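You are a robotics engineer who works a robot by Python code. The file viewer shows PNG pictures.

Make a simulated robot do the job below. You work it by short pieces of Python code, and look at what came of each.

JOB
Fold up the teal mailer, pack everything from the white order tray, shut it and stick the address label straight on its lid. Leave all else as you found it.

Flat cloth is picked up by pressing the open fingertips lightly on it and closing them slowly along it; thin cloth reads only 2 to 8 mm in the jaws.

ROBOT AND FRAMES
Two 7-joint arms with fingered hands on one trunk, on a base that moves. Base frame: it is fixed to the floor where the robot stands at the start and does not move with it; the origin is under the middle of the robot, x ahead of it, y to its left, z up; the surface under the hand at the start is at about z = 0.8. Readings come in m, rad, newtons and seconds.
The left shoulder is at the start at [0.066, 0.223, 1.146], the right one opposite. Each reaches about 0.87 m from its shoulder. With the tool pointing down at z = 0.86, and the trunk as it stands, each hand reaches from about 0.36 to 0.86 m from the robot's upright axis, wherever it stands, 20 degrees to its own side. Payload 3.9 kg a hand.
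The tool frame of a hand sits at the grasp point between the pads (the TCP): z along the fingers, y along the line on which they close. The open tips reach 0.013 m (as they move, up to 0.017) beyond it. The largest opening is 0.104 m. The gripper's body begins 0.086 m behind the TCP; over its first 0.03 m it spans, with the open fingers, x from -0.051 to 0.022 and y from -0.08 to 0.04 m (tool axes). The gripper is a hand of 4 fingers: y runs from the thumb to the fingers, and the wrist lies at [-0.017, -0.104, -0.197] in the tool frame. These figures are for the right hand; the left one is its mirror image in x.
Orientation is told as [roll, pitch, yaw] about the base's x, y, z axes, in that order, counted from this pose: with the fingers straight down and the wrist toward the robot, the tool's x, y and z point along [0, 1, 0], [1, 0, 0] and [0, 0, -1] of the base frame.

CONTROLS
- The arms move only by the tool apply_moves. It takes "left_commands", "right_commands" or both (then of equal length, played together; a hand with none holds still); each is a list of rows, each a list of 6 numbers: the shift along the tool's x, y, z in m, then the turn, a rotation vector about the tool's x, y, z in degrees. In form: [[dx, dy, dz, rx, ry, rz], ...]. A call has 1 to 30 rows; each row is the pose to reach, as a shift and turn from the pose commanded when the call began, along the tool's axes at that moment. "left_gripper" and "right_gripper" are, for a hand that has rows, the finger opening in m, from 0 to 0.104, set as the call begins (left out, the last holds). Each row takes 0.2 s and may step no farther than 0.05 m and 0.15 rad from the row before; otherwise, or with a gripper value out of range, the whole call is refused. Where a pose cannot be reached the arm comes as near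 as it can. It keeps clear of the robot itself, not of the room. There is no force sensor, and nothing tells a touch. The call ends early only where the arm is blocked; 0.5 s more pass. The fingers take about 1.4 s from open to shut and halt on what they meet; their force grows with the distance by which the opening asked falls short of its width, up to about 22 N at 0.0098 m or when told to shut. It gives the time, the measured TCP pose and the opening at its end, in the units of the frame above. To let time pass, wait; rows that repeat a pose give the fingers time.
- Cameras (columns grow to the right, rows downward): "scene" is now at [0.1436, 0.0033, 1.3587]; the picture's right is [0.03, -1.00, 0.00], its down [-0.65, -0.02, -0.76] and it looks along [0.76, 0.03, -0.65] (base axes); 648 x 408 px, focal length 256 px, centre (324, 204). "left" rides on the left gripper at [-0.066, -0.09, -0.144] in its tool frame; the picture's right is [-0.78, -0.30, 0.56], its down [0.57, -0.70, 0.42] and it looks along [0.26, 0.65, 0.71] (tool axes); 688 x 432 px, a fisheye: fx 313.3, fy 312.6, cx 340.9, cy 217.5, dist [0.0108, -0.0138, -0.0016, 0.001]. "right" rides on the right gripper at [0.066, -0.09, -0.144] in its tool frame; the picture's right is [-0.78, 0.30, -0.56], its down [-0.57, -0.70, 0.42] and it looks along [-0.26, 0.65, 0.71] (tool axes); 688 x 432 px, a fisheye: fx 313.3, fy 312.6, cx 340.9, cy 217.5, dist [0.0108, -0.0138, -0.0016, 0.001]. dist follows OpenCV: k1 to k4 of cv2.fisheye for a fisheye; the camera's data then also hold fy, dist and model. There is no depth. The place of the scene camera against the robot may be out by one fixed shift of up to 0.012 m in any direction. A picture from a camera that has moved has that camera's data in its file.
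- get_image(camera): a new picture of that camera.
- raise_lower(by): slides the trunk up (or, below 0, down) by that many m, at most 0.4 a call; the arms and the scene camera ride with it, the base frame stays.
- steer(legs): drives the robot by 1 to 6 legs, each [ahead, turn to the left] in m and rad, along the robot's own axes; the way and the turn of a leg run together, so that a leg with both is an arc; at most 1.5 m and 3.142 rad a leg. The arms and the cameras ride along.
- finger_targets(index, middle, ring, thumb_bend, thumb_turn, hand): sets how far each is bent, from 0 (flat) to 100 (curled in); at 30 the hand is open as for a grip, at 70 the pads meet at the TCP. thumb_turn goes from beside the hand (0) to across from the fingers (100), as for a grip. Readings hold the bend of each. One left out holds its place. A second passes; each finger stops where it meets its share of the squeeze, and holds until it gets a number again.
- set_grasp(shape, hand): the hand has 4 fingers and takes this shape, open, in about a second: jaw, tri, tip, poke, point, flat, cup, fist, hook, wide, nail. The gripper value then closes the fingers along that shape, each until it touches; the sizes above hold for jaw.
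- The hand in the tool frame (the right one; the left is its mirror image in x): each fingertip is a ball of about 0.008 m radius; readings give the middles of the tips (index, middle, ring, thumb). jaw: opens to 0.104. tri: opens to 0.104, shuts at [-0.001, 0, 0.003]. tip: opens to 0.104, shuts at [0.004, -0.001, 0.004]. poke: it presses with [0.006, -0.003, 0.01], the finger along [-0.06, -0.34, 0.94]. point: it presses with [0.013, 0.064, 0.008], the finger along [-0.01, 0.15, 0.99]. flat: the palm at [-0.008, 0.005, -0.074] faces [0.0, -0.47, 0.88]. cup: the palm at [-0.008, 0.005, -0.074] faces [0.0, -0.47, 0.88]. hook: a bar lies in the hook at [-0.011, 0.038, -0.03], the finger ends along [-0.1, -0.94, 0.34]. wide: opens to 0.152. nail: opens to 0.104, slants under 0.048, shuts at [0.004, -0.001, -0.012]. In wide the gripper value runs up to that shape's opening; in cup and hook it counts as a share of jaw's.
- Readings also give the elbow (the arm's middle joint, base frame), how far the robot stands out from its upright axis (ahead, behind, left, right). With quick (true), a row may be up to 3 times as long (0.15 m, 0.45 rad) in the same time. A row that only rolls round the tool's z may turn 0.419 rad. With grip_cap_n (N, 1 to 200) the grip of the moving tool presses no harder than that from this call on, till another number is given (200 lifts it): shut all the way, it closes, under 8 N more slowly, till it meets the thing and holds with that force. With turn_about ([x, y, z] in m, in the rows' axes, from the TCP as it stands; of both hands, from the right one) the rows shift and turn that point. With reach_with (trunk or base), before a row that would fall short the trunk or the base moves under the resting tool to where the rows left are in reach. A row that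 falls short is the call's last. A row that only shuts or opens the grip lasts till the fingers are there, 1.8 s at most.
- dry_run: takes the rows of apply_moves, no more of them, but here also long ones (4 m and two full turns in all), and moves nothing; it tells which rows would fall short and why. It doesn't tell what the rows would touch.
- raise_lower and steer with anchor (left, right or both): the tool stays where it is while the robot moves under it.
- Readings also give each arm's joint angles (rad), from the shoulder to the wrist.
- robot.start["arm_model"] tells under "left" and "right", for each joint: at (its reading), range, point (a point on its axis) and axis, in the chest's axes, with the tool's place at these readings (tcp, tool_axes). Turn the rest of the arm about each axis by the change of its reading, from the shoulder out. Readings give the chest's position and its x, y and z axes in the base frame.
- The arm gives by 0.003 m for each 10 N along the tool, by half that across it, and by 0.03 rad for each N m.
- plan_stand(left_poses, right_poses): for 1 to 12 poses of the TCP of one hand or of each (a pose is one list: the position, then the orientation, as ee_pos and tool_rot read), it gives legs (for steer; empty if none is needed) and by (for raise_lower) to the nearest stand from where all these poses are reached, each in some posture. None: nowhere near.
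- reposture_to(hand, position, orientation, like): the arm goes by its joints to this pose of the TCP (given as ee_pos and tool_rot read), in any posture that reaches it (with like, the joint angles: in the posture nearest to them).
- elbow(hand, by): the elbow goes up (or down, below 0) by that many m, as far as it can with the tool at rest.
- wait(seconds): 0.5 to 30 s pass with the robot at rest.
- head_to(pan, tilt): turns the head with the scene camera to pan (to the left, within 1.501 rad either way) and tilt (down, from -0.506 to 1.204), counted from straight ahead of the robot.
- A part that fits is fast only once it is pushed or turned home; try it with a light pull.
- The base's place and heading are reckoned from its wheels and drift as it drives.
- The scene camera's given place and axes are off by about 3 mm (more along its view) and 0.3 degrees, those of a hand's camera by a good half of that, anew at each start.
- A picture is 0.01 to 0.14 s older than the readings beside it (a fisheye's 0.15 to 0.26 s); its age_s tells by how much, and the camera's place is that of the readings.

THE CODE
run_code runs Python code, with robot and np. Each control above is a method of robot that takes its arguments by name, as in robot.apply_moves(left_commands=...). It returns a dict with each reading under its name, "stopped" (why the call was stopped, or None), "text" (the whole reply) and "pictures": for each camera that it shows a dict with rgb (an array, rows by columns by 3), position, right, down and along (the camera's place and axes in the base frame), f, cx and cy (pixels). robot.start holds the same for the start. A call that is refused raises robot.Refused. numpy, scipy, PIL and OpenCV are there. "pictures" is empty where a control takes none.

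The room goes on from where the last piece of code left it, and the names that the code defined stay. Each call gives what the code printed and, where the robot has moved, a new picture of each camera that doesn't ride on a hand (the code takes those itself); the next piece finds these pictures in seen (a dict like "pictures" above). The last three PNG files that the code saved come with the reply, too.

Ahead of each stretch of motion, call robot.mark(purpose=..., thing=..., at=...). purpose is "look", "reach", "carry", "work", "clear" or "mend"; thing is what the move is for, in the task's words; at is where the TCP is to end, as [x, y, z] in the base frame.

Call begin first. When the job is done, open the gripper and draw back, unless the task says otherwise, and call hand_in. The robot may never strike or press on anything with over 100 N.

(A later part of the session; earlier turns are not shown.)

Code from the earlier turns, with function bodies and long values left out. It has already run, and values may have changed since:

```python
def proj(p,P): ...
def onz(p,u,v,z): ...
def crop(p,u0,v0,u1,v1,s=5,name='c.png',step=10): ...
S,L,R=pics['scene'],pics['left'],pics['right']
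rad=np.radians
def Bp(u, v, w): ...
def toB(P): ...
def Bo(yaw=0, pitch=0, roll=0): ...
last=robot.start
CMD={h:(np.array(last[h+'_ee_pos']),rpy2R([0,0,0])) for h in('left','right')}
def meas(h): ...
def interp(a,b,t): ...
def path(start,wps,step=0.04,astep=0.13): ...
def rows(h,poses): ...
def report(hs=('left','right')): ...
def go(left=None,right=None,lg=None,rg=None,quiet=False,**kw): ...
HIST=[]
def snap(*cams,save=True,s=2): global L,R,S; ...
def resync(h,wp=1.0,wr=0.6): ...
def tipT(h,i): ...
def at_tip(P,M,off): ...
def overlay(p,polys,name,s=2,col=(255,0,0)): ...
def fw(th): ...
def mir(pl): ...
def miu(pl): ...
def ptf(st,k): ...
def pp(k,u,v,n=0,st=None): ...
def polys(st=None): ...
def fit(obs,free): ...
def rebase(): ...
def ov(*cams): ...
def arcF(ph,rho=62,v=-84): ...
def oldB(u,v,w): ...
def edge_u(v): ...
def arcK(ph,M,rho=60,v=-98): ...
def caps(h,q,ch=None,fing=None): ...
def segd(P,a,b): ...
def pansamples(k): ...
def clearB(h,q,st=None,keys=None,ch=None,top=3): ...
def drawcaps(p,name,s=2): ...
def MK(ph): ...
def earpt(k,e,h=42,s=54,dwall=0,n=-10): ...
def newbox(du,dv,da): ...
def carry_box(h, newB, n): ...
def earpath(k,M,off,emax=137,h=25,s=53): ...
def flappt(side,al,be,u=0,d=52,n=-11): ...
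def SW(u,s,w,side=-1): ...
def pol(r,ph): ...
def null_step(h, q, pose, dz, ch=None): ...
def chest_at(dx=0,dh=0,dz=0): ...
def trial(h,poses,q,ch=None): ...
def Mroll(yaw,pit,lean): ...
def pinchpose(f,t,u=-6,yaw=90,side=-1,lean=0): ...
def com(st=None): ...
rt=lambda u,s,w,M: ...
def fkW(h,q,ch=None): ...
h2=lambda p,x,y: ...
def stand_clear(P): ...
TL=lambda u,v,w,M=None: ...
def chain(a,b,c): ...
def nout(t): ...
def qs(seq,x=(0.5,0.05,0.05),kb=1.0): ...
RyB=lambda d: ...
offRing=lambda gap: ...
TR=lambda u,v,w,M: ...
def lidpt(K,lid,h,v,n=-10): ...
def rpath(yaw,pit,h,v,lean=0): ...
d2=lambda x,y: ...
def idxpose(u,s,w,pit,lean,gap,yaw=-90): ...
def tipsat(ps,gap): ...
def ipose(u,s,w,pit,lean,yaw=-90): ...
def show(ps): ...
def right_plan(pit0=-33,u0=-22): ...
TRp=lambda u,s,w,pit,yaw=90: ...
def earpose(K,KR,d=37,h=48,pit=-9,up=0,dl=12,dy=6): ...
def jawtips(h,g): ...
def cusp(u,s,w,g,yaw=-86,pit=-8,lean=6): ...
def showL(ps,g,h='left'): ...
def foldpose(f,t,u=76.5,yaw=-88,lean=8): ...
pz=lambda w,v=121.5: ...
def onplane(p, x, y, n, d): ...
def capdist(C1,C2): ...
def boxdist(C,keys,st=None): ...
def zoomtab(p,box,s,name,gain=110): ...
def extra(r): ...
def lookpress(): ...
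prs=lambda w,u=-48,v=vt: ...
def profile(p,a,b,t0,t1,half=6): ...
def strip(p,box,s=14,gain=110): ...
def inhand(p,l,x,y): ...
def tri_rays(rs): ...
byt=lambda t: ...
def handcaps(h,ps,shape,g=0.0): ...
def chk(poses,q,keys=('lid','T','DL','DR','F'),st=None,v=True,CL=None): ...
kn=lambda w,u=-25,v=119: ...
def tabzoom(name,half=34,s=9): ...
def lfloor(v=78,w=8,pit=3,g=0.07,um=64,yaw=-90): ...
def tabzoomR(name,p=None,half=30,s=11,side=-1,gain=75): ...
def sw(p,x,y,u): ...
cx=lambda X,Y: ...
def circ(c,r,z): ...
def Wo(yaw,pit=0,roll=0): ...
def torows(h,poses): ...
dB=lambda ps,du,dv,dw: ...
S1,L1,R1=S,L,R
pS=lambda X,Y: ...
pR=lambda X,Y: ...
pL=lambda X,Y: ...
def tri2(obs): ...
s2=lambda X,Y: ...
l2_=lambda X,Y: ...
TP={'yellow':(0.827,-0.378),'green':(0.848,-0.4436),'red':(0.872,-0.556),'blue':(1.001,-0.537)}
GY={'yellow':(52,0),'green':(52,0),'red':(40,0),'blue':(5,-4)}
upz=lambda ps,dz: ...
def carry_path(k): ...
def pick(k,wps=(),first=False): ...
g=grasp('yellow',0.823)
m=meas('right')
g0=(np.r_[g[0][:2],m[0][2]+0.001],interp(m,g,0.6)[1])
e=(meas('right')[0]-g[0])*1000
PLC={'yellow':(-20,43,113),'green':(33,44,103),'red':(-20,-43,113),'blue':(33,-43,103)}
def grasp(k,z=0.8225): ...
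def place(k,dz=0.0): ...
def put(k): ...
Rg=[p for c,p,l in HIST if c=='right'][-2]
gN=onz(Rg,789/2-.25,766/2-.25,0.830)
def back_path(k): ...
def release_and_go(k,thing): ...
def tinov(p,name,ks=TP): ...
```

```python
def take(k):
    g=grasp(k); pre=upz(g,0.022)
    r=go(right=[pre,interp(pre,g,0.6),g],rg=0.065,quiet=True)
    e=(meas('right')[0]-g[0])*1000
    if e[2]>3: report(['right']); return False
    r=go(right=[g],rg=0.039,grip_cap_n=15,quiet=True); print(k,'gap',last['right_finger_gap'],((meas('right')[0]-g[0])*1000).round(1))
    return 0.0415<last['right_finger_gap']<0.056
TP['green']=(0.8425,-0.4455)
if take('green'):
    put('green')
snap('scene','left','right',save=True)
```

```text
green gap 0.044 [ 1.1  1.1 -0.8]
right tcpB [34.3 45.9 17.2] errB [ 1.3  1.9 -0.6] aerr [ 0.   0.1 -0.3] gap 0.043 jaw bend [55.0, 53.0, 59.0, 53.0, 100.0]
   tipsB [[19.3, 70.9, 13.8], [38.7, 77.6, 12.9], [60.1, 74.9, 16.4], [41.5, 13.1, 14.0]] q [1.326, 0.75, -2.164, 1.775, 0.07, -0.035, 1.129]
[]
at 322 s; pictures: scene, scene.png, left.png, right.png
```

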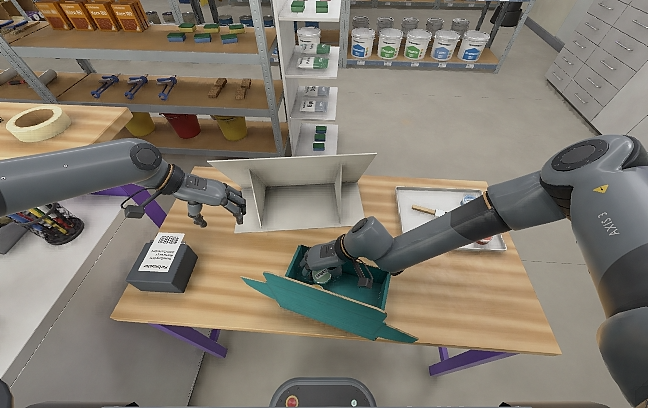

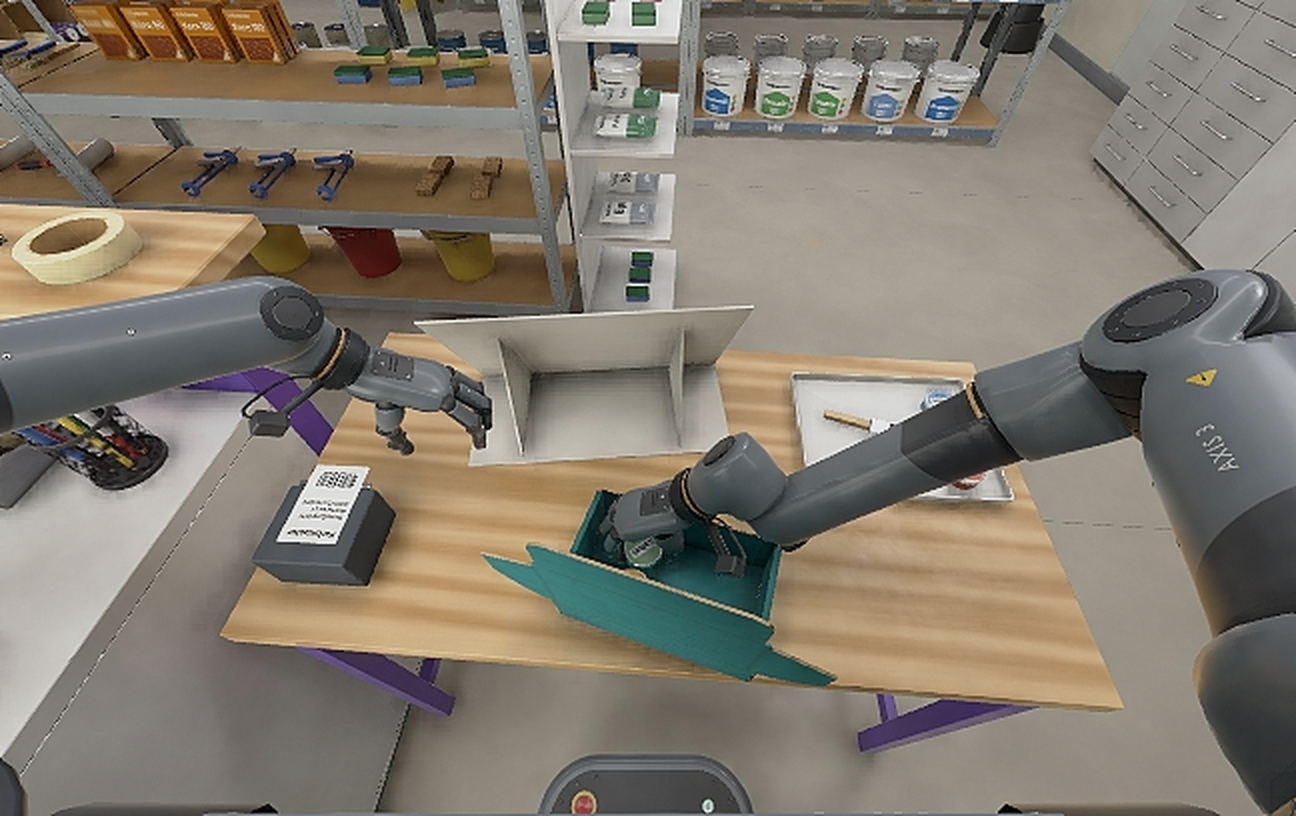

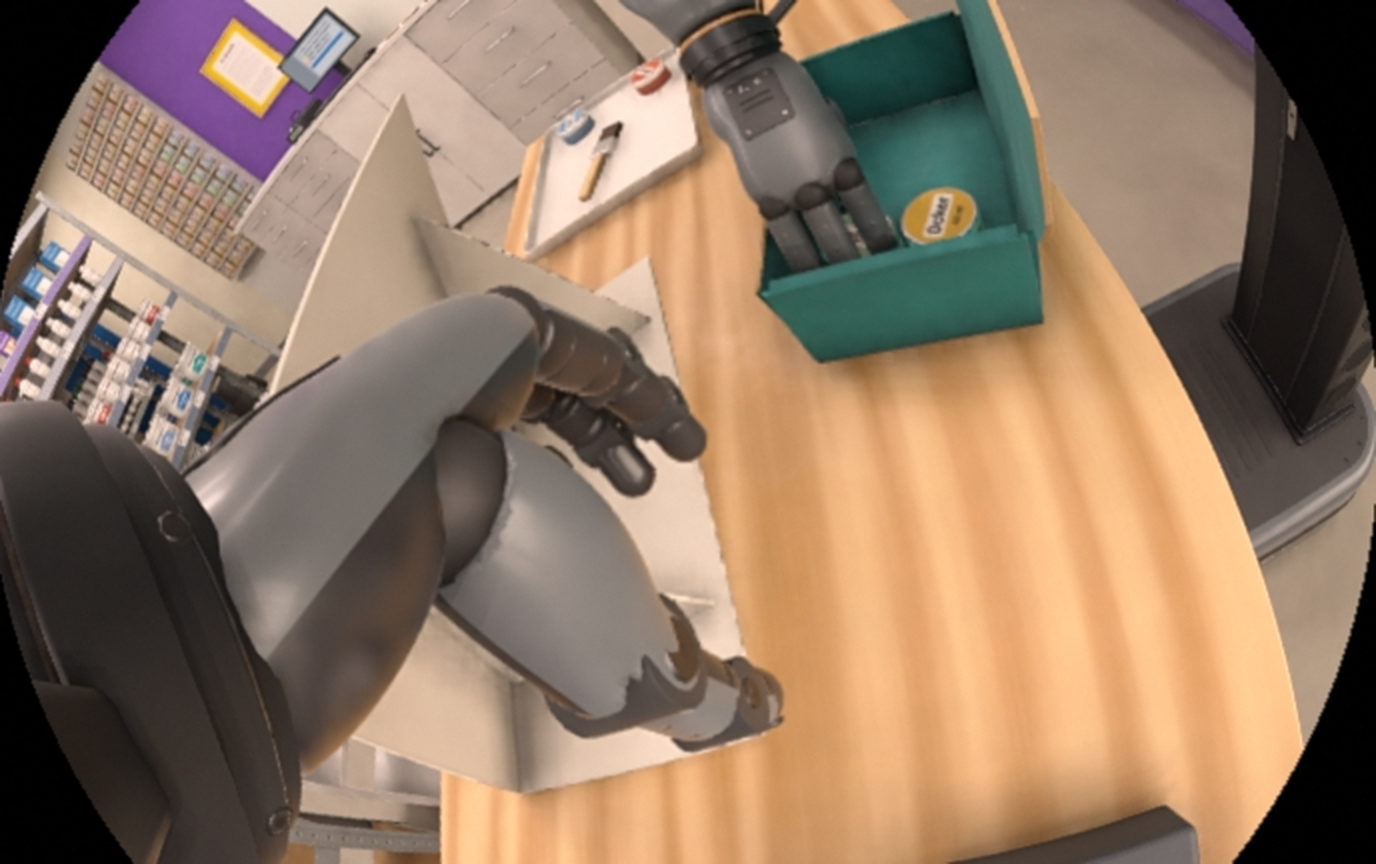

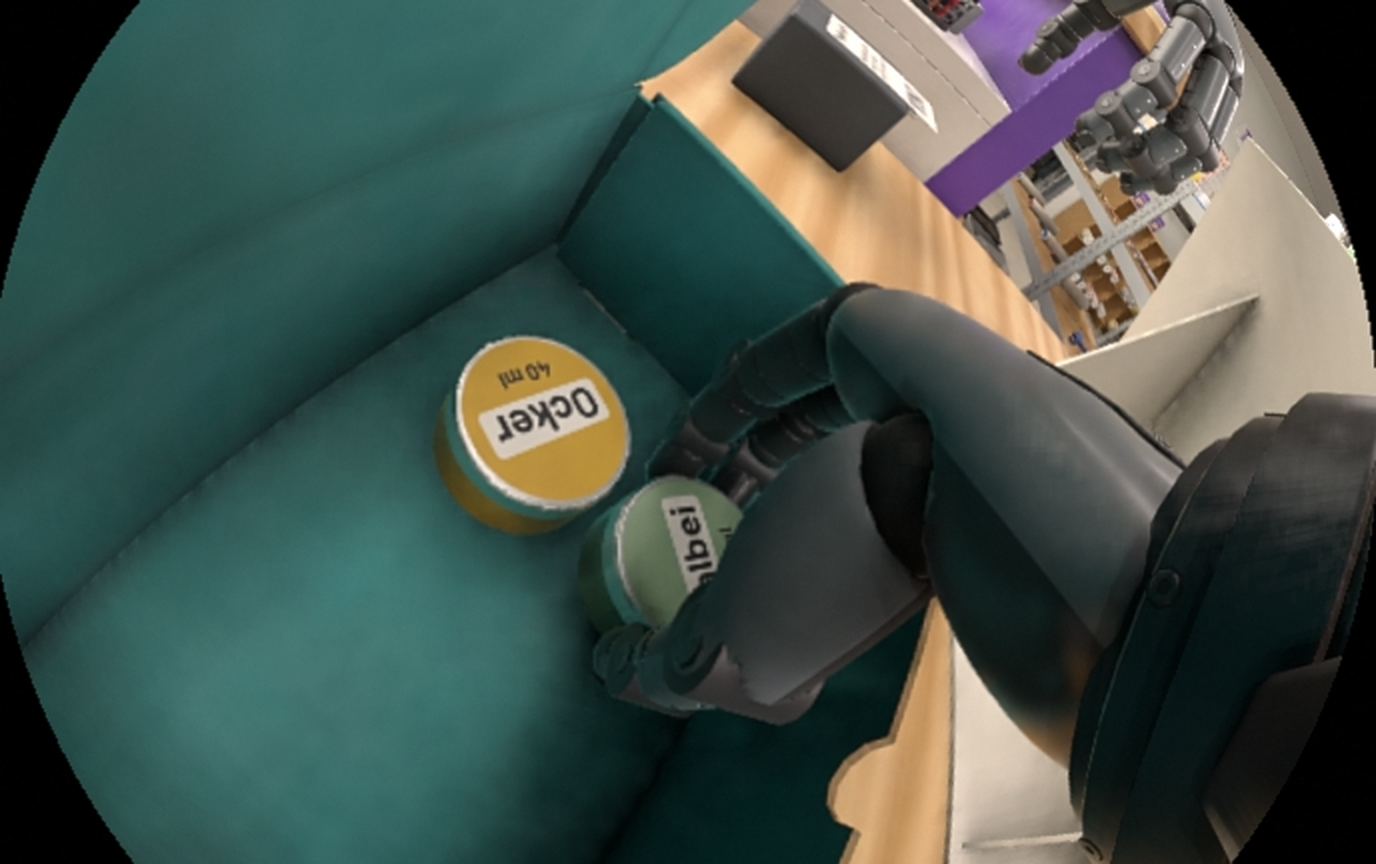

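```python
TP['red']=(0.870,-0.559)
r=release_and_go('red','green tin'); report(['right'])
import time; time.sleep(0.3)
snap('scene','left','right',save=False); tinov(R,'right.png',['red','blue']); crop(S,232,172,532,352,4,'a.png')
```

```text
right tcpB [ 311.5 -371.    57.9] errB [-0.4  1.6 -1.1] aerr [0.2 0.3 0.1] gap 0.0583 jaw bend [47.0, 47.0, 48.0, 48.0, 99.0]
   tipsB [[326.8, -335.9, 53.9], [343.6, -347.7, 54.0], [360.4, -361.9, 58.4], [287.7, -401.7, 55.2]] q [1.068, 1.412, -2.059, 1.272, 0.297, 0.475, 1.183]
at 327 s; pictures: scene, right.png, a.png
```

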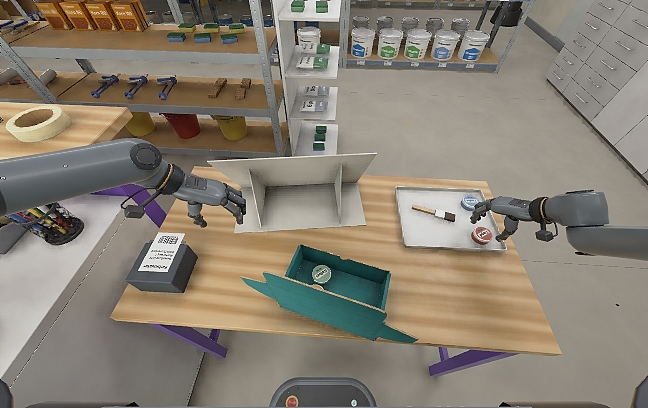

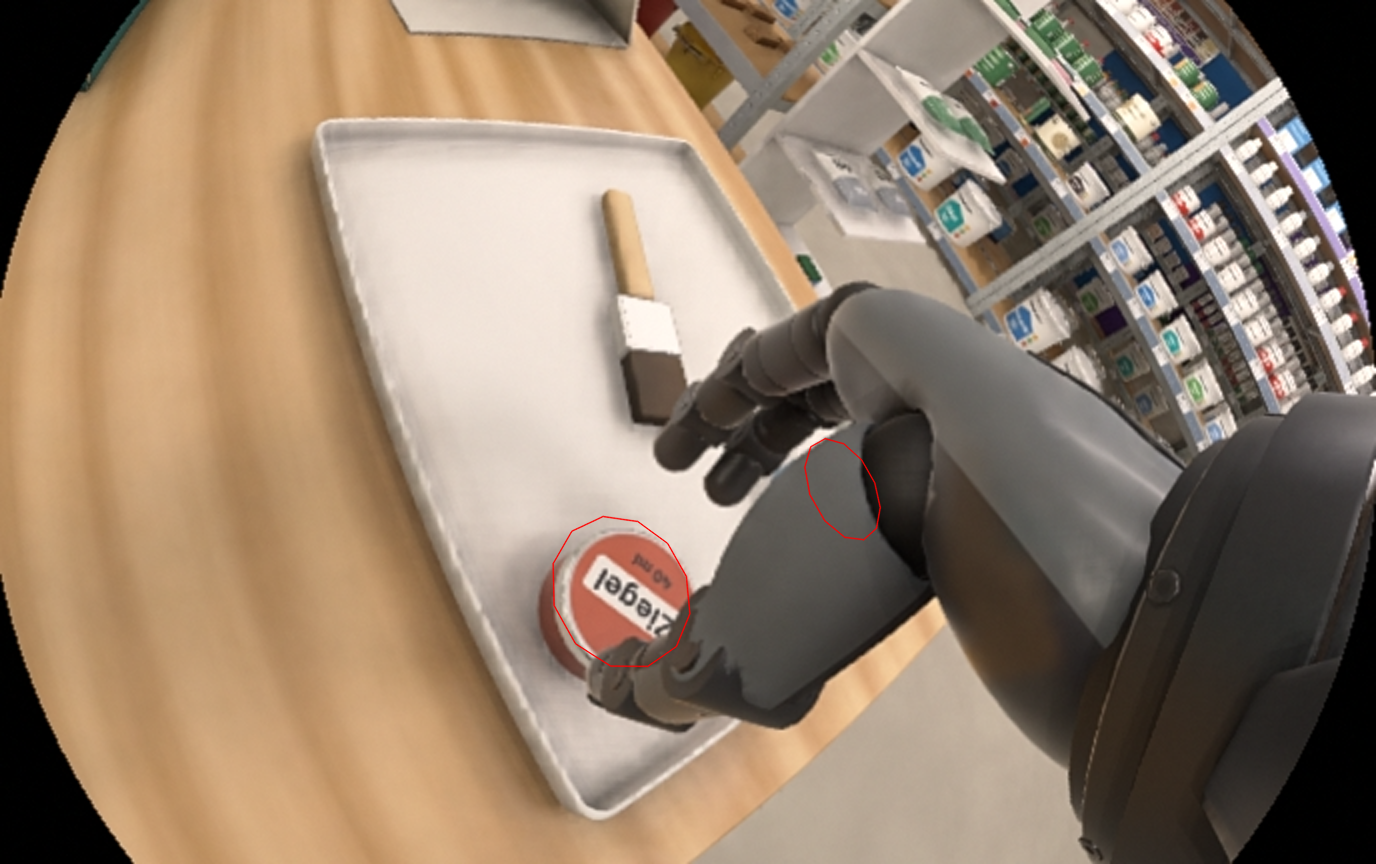

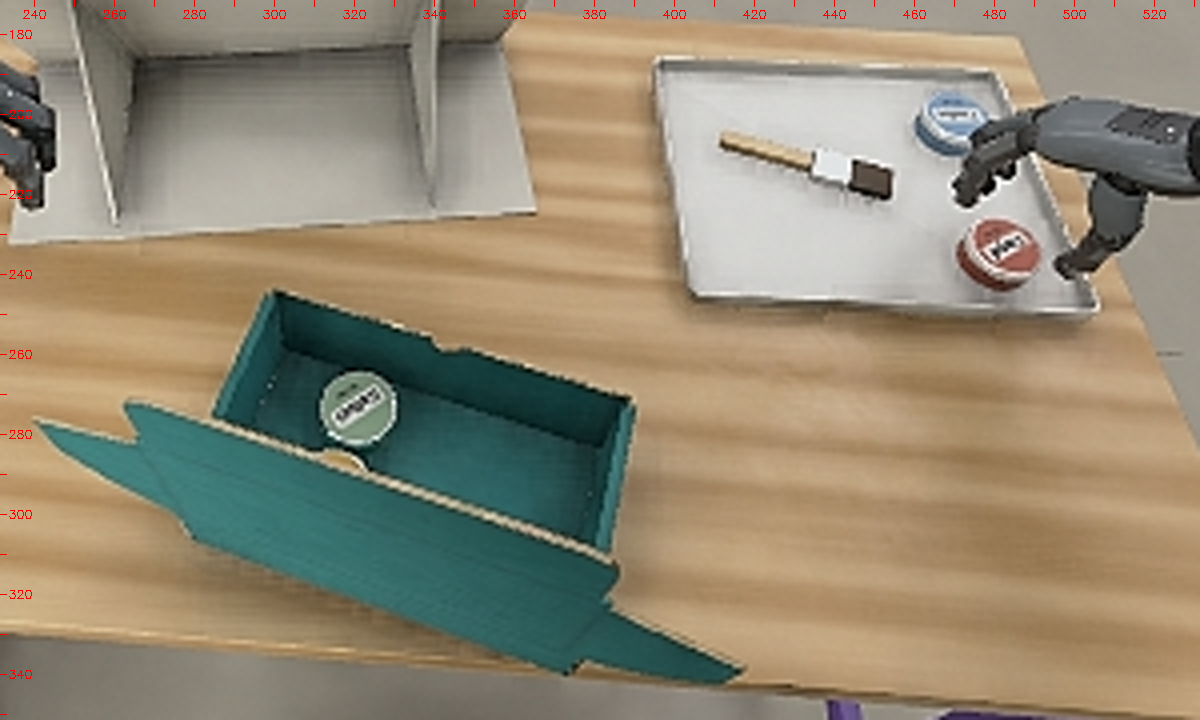

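```python
Rbrush=R; Sbrush=S
c0=proj(R,np.array([*TP['red'],0.83])); rN=onz(R,c0[0]+3.2,c0[1]+5.2,0.83); print(rN.round(4)); TP['red']=tuple(rN[:2])
if take('red'):
    put('red')
snap('left','right',save=True)
```

```text
[ 0.8712 -0.5628  0.83  ]
red gap 0.0433 [0.4 1.6 0.2]
right tcpB [-18.4 -43.2  17.4] errB [ 1.6 -0.2 -0.4] aerr [ 0.1  0.1 -0.1] gap 0.0436 jaw bend [54.0, 53.0, 59.0, 54.0, 100.0]
   tipsB [[-38.0, -20.8, 13.1], [-20.3, -10.8, 13.4], [1.1, -10.6, 17.3], [-5.0, -73.9, 14.4]] q [1.236, 0.979, -2.162, 1.883, -0.649, 0.115, 1.513]
[]
at 333 s; pictures: scene, left.png, right.png
```

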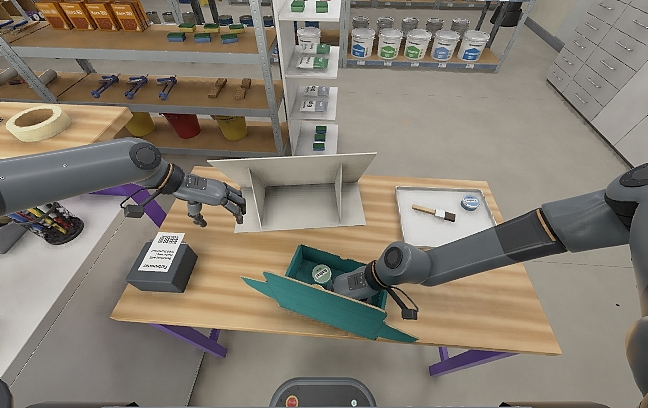

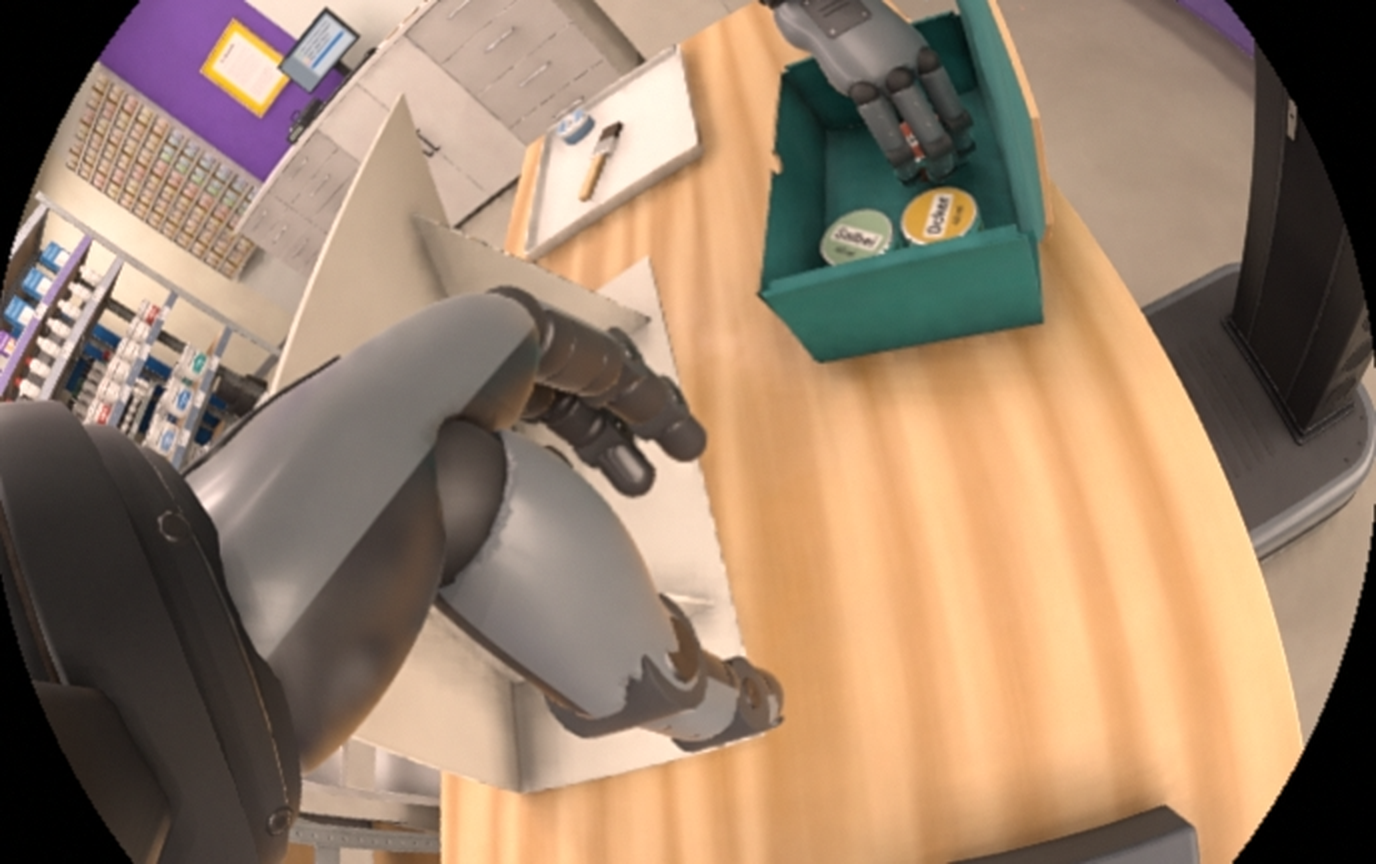

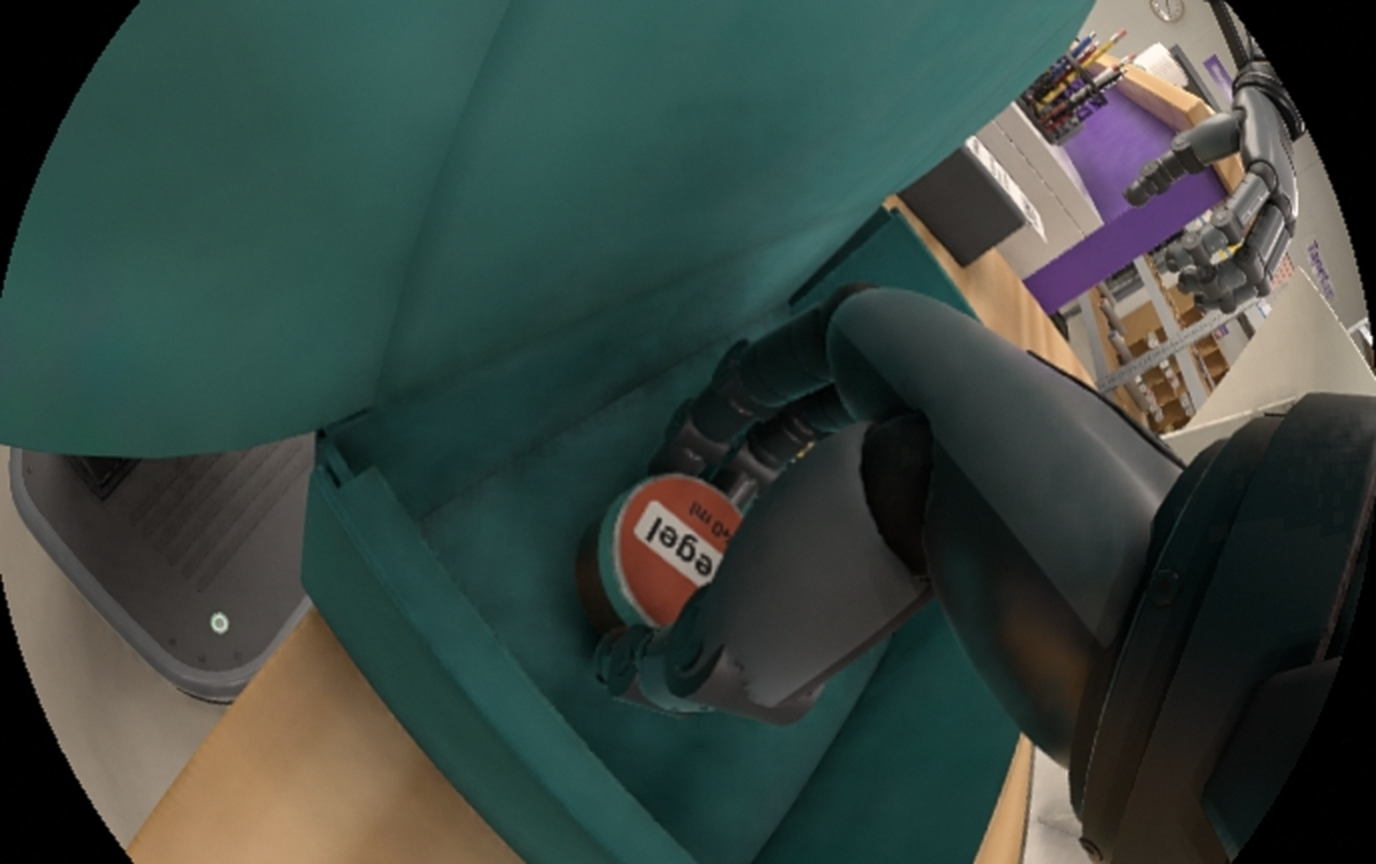

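```python
TP['blue']=(0.999,-0.538); GY['blue']=(8,-3); PLC['blue']=(35.5,-46,103)
bp=back_path('blue'); t=robot.dry_run(right_commands=rows('right',bp+[grasp('blue')]))['text']; print(t[:400])
if 'fall short' not in t:
    r=release_and_go('blue','red tin'); report(['right'])
    time.sleep(0.3)
    snap('scene','right',save=False); tinov(R,'right.png',['blue']); crop(S,232,172,532,352,4,'a.png')
```

```text
every row is in reach
right fingertips at the last pose, as now bent (base frame): [[1.026, -0.525, 0.82], [1.031, -0.544, 0.82], [1.026, -0.565, 0.823], [0.967, -0.542, 0.818]]
right tcpB [ 441.3 -344.3   57.8] errB [ 1.9 -0.5 -1.2] aerr [ 0.2  0.  -0.1] gap 0.0578 jaw bend [47.0, 47.0, 47.0, 49.0, 100.0]
   tipsB [[475.8, -327.5, 55.5], [480.6, -348.1, 56.1], [484.0, -369.5, 58.5], [402.9, -351.7, 53.0]] q [1.131, 1.108, -2.098, 0.967, 0.342, 0.072, 1.874]
at 339 s; pictures: scene, right.png, a.png
```

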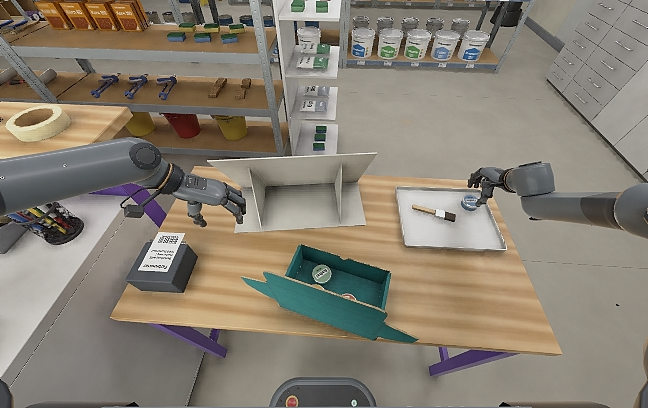

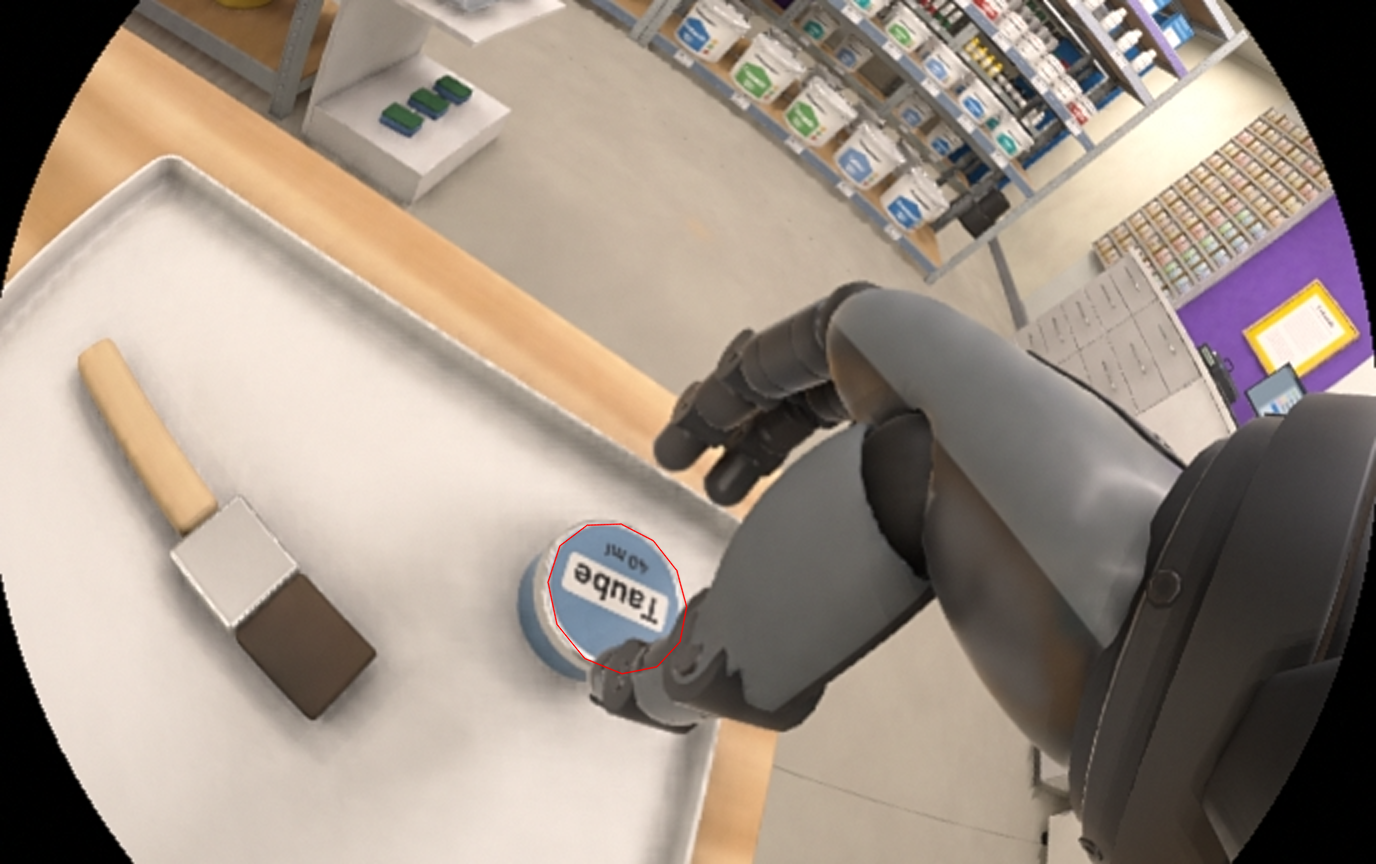

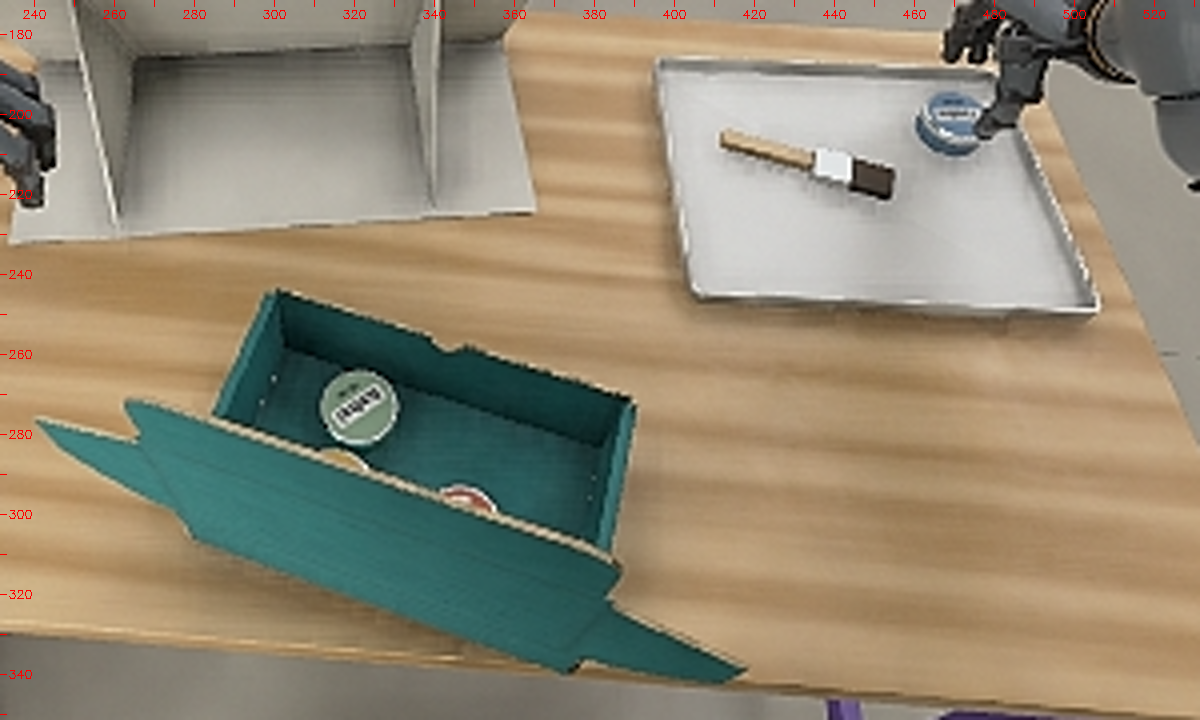

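```python
Rb2=R; h2=lambda X,Y:(X/2-.25,Y/2-.25)
for nm,a,b in (('fer near-handle',(170,553),(618,296)),('fer far-handle',(242,497),(669,305)),('fer near-br',(228,627),(629,349)),('fer far-br',(297,568),(681,353)),('h end',(93,348),(617,192))):
    X,e=tri2([(Rb2,h2(*a)),(Rbrush,h2(*b))]); print(nm,X.round(4),e,onz(Rb2,*h2(*a),0.817).round(4))
for nm,a in (('br end near',(313,718)),('br end far',(376,655)),('h near',(183,533)),('h far',(218,505)),('h e near',(78,358)),('h e far',(110,338))): print(nm,onz(Rb2,*h2(*a),0.815).round(4))
if take('blue'):
    put('blue')
snap('left','right',save=True)
```

```text
fer near-handle [ 0.9175 -0.4256  0.8145] [np.float64(1.6), np.float64(1.6)] [ 0.9163 -0.425   0.817 ]
fer far-handle [ 0.9459 -0.4288  0.8149] [np.float64(1.2), np.float64(1.2)] [ 0.9446 -0.4284  0.817 ]
fer near-br [ 0.9154 -0.453   0.8126] [np.float64(2.3), np.float64(2.3)] [ 0.9137 -0.4518  0.817 ]
fer far-br [ 0.9425 -0.4562  0.815 ] [np.float64(1.5), np.float64(1.5)] [ 0.9411 -0.4553  0.817 ]
h end [ 0.9388 -0.353   0.8144] [np.float64(1.6), np.float64(1.6)] [ 0.9376 -0.3532  0.817 ]
br end near [ 0.9108 -0.4855  0.815 ]
br end far [ 0.9377 -0.4887  0.815 ]
h near [ 0.9237 -0.4229  0.815 ]
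h far [ 0.9378 -0.4243  0.815 ]
h e near [ 0.9316 -0.3512  0.815 ]
h e far [ 0.9451 -0.3527  0.815 ]
blue gap 0.0436 [ 1.5  1.6 -2. ]
right tcpB [ 38.1 -45.2  17.3] errB [ 2.6  0.8 -0.5] aerr [ 0.   0.1 -0.1] gap 0.0434 jaw bend [53.0, 53.0, 58.0, 55.0, 100.0]
   tipsB [[22.9, -18.3, 14.6], [42.7, -13.2, 15.0], [63.4, -15.6, 17.5], [46.1, -75.6, 12.6]] q [1.103, 1.068, -2.016, 1.819, -0.452, 0.141, 1.347]
[]
at 345 s; pictures: scene, left.png, right.png
```

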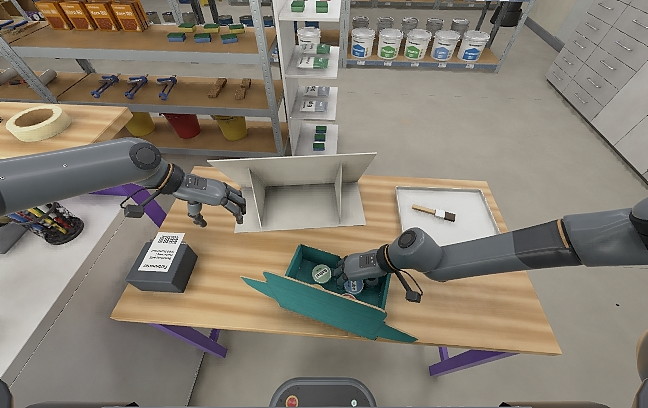

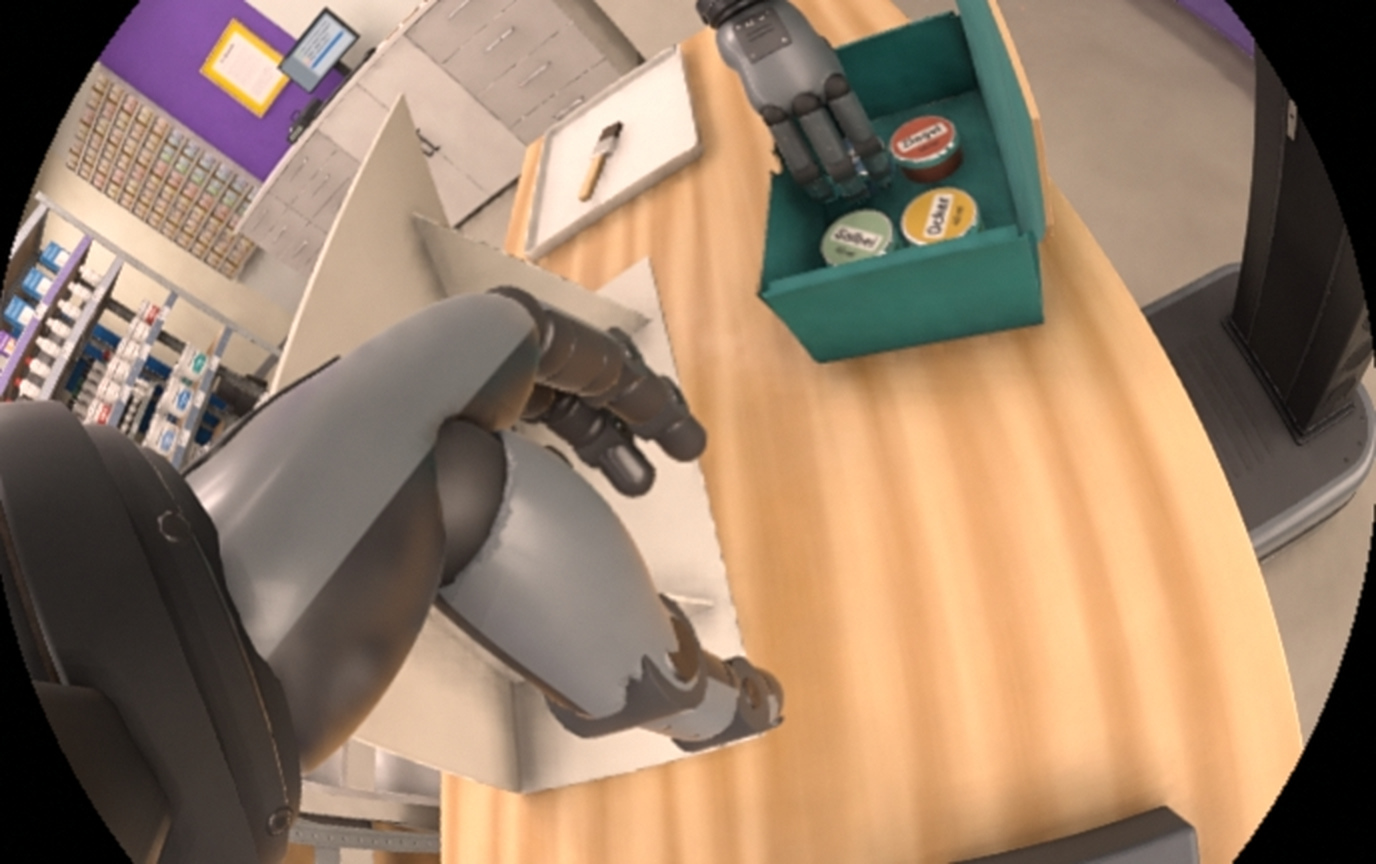

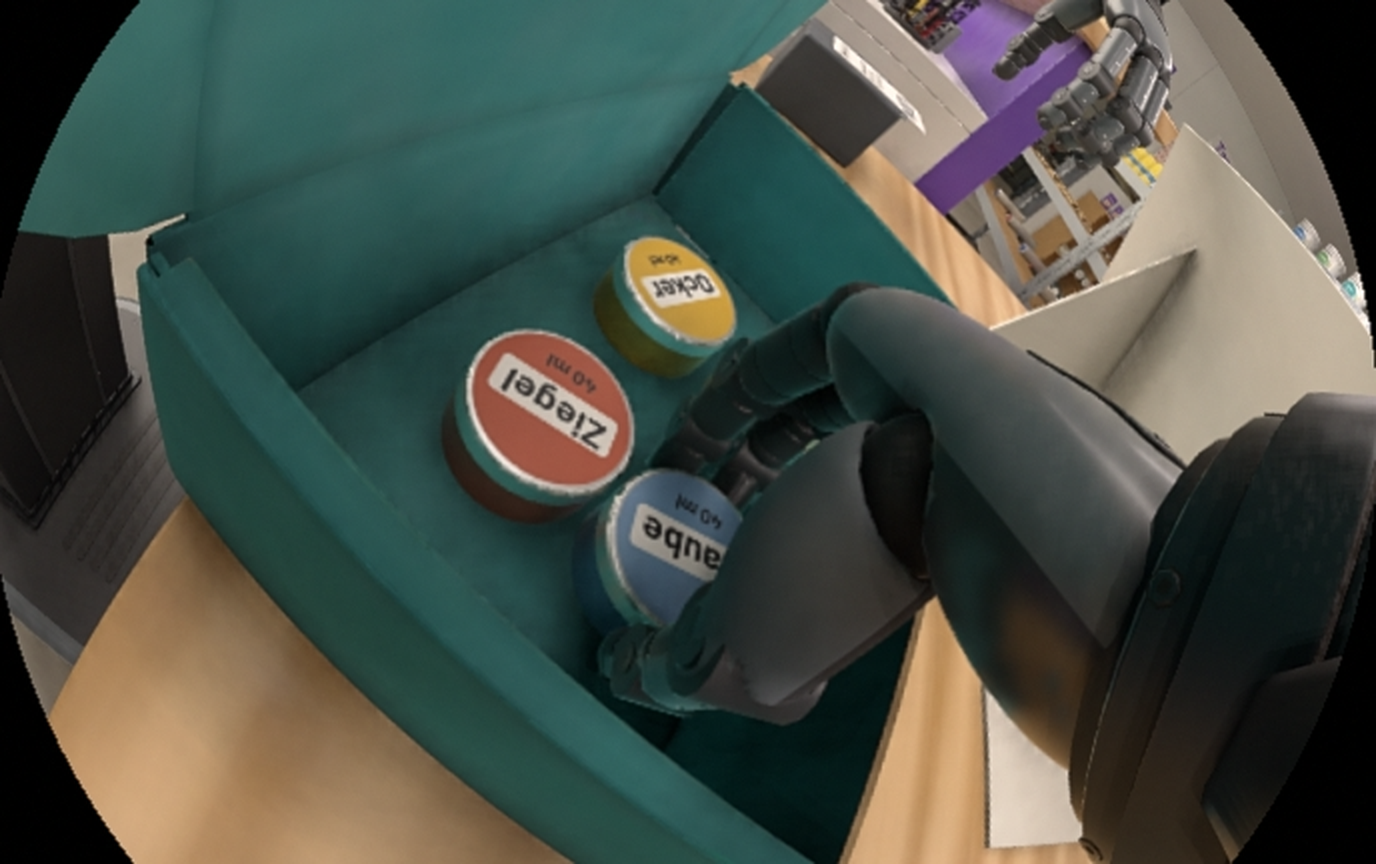

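```python
gB=(np.array([0.9303,-0.4392,0.8155]),Wo(-6,0)); pB=(Bp(19.5,17,38),Bo(140,0))
tB=upz(pB,0.07); aB=upz(gB,0.06)
m1=(np.array([0.80,-0.36,0.925]),Wo(62,0)); m2=(Bp(75,-45,116),Bo(118,0))
cpB=path(gB,[aB],0.03)+path(aB,[m1,m2,tB],0.045,0.14)+path(tB,[upz(pB,0.018)],0.03)+path(upz(pB,0.018),[pB],0.009)
p=CMD['right']; t=upz(p,0.088); pre=upz(gB,0.04)
m=(np.array([0.79,-0.335,0.925]),Wo(40,0))
bpB=path(p,[t],0.044)+path(t,[m,pre],0.047,0.14)
q=np.array(last['right_joint angles']); o,q=trial('right',bpB+[gB],q); print(len(bpB),o[:,0].min(),o[:,1].max(),o[:,2].min(),q.round(2))
for p_ in cpB:
    o,q=trial('right',[p_],q); C={**caps('right',q),**handcaps('right',p_,'jaw',0.04)}
    C2={'brush':(toB(p_[0]+p_[1]@[0.08,0,0.006]),toB(p_[0]+p_[1]@[-0.04,0,0.006]),14)}
    print(toB(p_[0]).round(0),o[0].round(2),boxdist(C,('lid','T','DR','K','F','CR','CL')),boxdist(C2,('F','CR','AR','lid','K','DR')),round(1000*min(stand_clear(Bp(*c[0]))-c[2]/1000 for c in C.values())))
robot.mark(purpose='clear',thing='blue tin',at=t[0].round(3).tolist())
go(right=[CMD['right']],rg=0.058,quiet=True)
robot.mark(purpose='reach',thing='brush in the white order tray',at=gB[0].round(3).tolist())
r=go(right=bpB); time.sleep(0.3)
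snap('scene','right',save=False)
ax=np.array([np.cos(rad(84)),np.sin(rad(84)),0]); nx=np.array([ax[1],-ax[0],0]); c_=np.r_[gB[0][:2],0.815]
overlay(R,[[toB(c_+a*ax+b*nx) for a,b in ((0.012,0.014),(0.012,-0.014),(-0.016,-0.014),(-0.016,0.014),(0.012,0.014))],[toB(c_+0.087*ax),toB(c_-0.049*ax)]],'right.png'); crop(S,232,172,532,352,4,'a.png')
```

```text
16 47.96807984283584 5.5168770774049143e-05 0.18556848070181697 [ 1.28  1.03 -2.28  1.35  0.35 -0.4   2.23]
[ 365. -249.   42.] [83.97  0.    0.24  1.45] (213, 'cam', 'F') (283, 'brush', 'F') 144
[ 365. -249.   72.] [81.99  0.    0.19  1.53] (231, 'cam', 'F') (282, 'brush', 'F') 144
[ 350. -241.   78.] [80.88  0.    0.21  1.58] (218, 'cam', 'F') (255, 'brush', 'F') 152
[ 335. -234.   83.] [79.36  0.    0.23  1.62] (209, 'cam', 'F') (229, 'brush', 'F') 163
[ 320. -226.   89.] [77.54  0.    0.25  1.65] (202, 'cam', 'F') (204, 'brush', 'F') 177
[ 305. -218.   94.] [75.42  0.    0.28  1.68] (199, 'cam', 'F') (179, 'brush', 'F') 173
[ 290. -210.  100.] [73.    0.    0.31  1.7 ] (198, 'cam', 'F') (156, 'brush', 'F') 156
[ 275. -202.  105.] [70.27  0.    0.35  1.72] (197, 't2', 'F') (134, 'brush', 'F') 142
[ 260. -194.  111.] [67.25  0.    0.38  1.73] (184, 't2', 'F') (113, 'brush', 'F') 131
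[ 245. -186.  116.] [64.06  0.    0.4   1.74] (173, 't2', 'F') (95, 'brush', 'F') 123
[ 230. -178.  122.] [60.86  0.    0.42  1.75] (156, 'dI', 'F') (79, 'brush', 'F') 120
[ 208. -159.  121.] [58.34  0.    0.42  1.78] (128, 'dI', 'F') (55, 'brush', 'F') 110
[ 186. -140.  120.] [56.12  0.    0.43  1.8 ] (103, 'dI', 'F') (36, 'brush', 'AR') 99
[ 164. -121.  119.] [54.18  0.    0.42  1.82] (80, 'dI', 'F') (24, 'brush', 'AR') 100
[ 141. -102.  118.] [52.47  0.    0.42  1.83] (57, 'dI', 'F') (22, 'brush', 'CR') 114
[119. -83. 118.] [50.97  0.    0.42  1.84] (39, 'dI', 'F') (23, 'brush', 'F') 131
[ 97. -64. 117.] [49.3   0.    0.43  1.84] (30, 'dI', 'F') (22, 'brush', 'F') 146
[ 75. -45. 116.] [46.43  0.    0.43  1.84] (30, 'dM', 'F') (22, 'brush', 'F') 143
[ 57. -24. 113.] [43.11  0.    0.44  1.81] (28, 't2', 'F') (19, 'brush', 'F') 130
[ 38.  -4. 111.] [39.52  0.    0.45  1.78] (30, 't2', 'F') (18, 'brush', 'F') 123
[ 20.  17. 108.] [35.58  0.    0.47  1.74] (39, 't2', 'F') (28, 'brush', 'F') 119
[20. 17. 82.] [35.33  0.    0.47  1.68] (27, 't2', 'F') (18, 'brush', 'F') 119
[20. 17. 56.] [34.7   0.    0.47  1.62] (19, 't1', 'F') (16, 'brush', 'F') 119
[20. 17. 47.] [34.43  0.    0.47  1.6 ] (13, 't1', 'F') (16, 'brush', 'F') 119
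[20. 17. 38.] [34.08  0.    0.47  1.58] (9, 't1', 'F') (16, 'brush', 'F') 119
right tcpB [ 363.6 -247.    52.5] errB [-1.2  2.3  0.5] aerr [-0.1  0.1 -0.2] gap 0.0579 jaw bend [48.0, 48.0, 48.0, 48.0, 99.0]
   tipsB [[401.4, -238.6, 48.2], [400.4, -260.4, 47.8], [398.3, -281.7, 51.6], [325.7, -244.9, 49.9]] q [1.309, 1.141, -2.173, 1.494, 0.473, -0.487, 2.023]
at 350 s; pictures: scene, right.png, a.png
```

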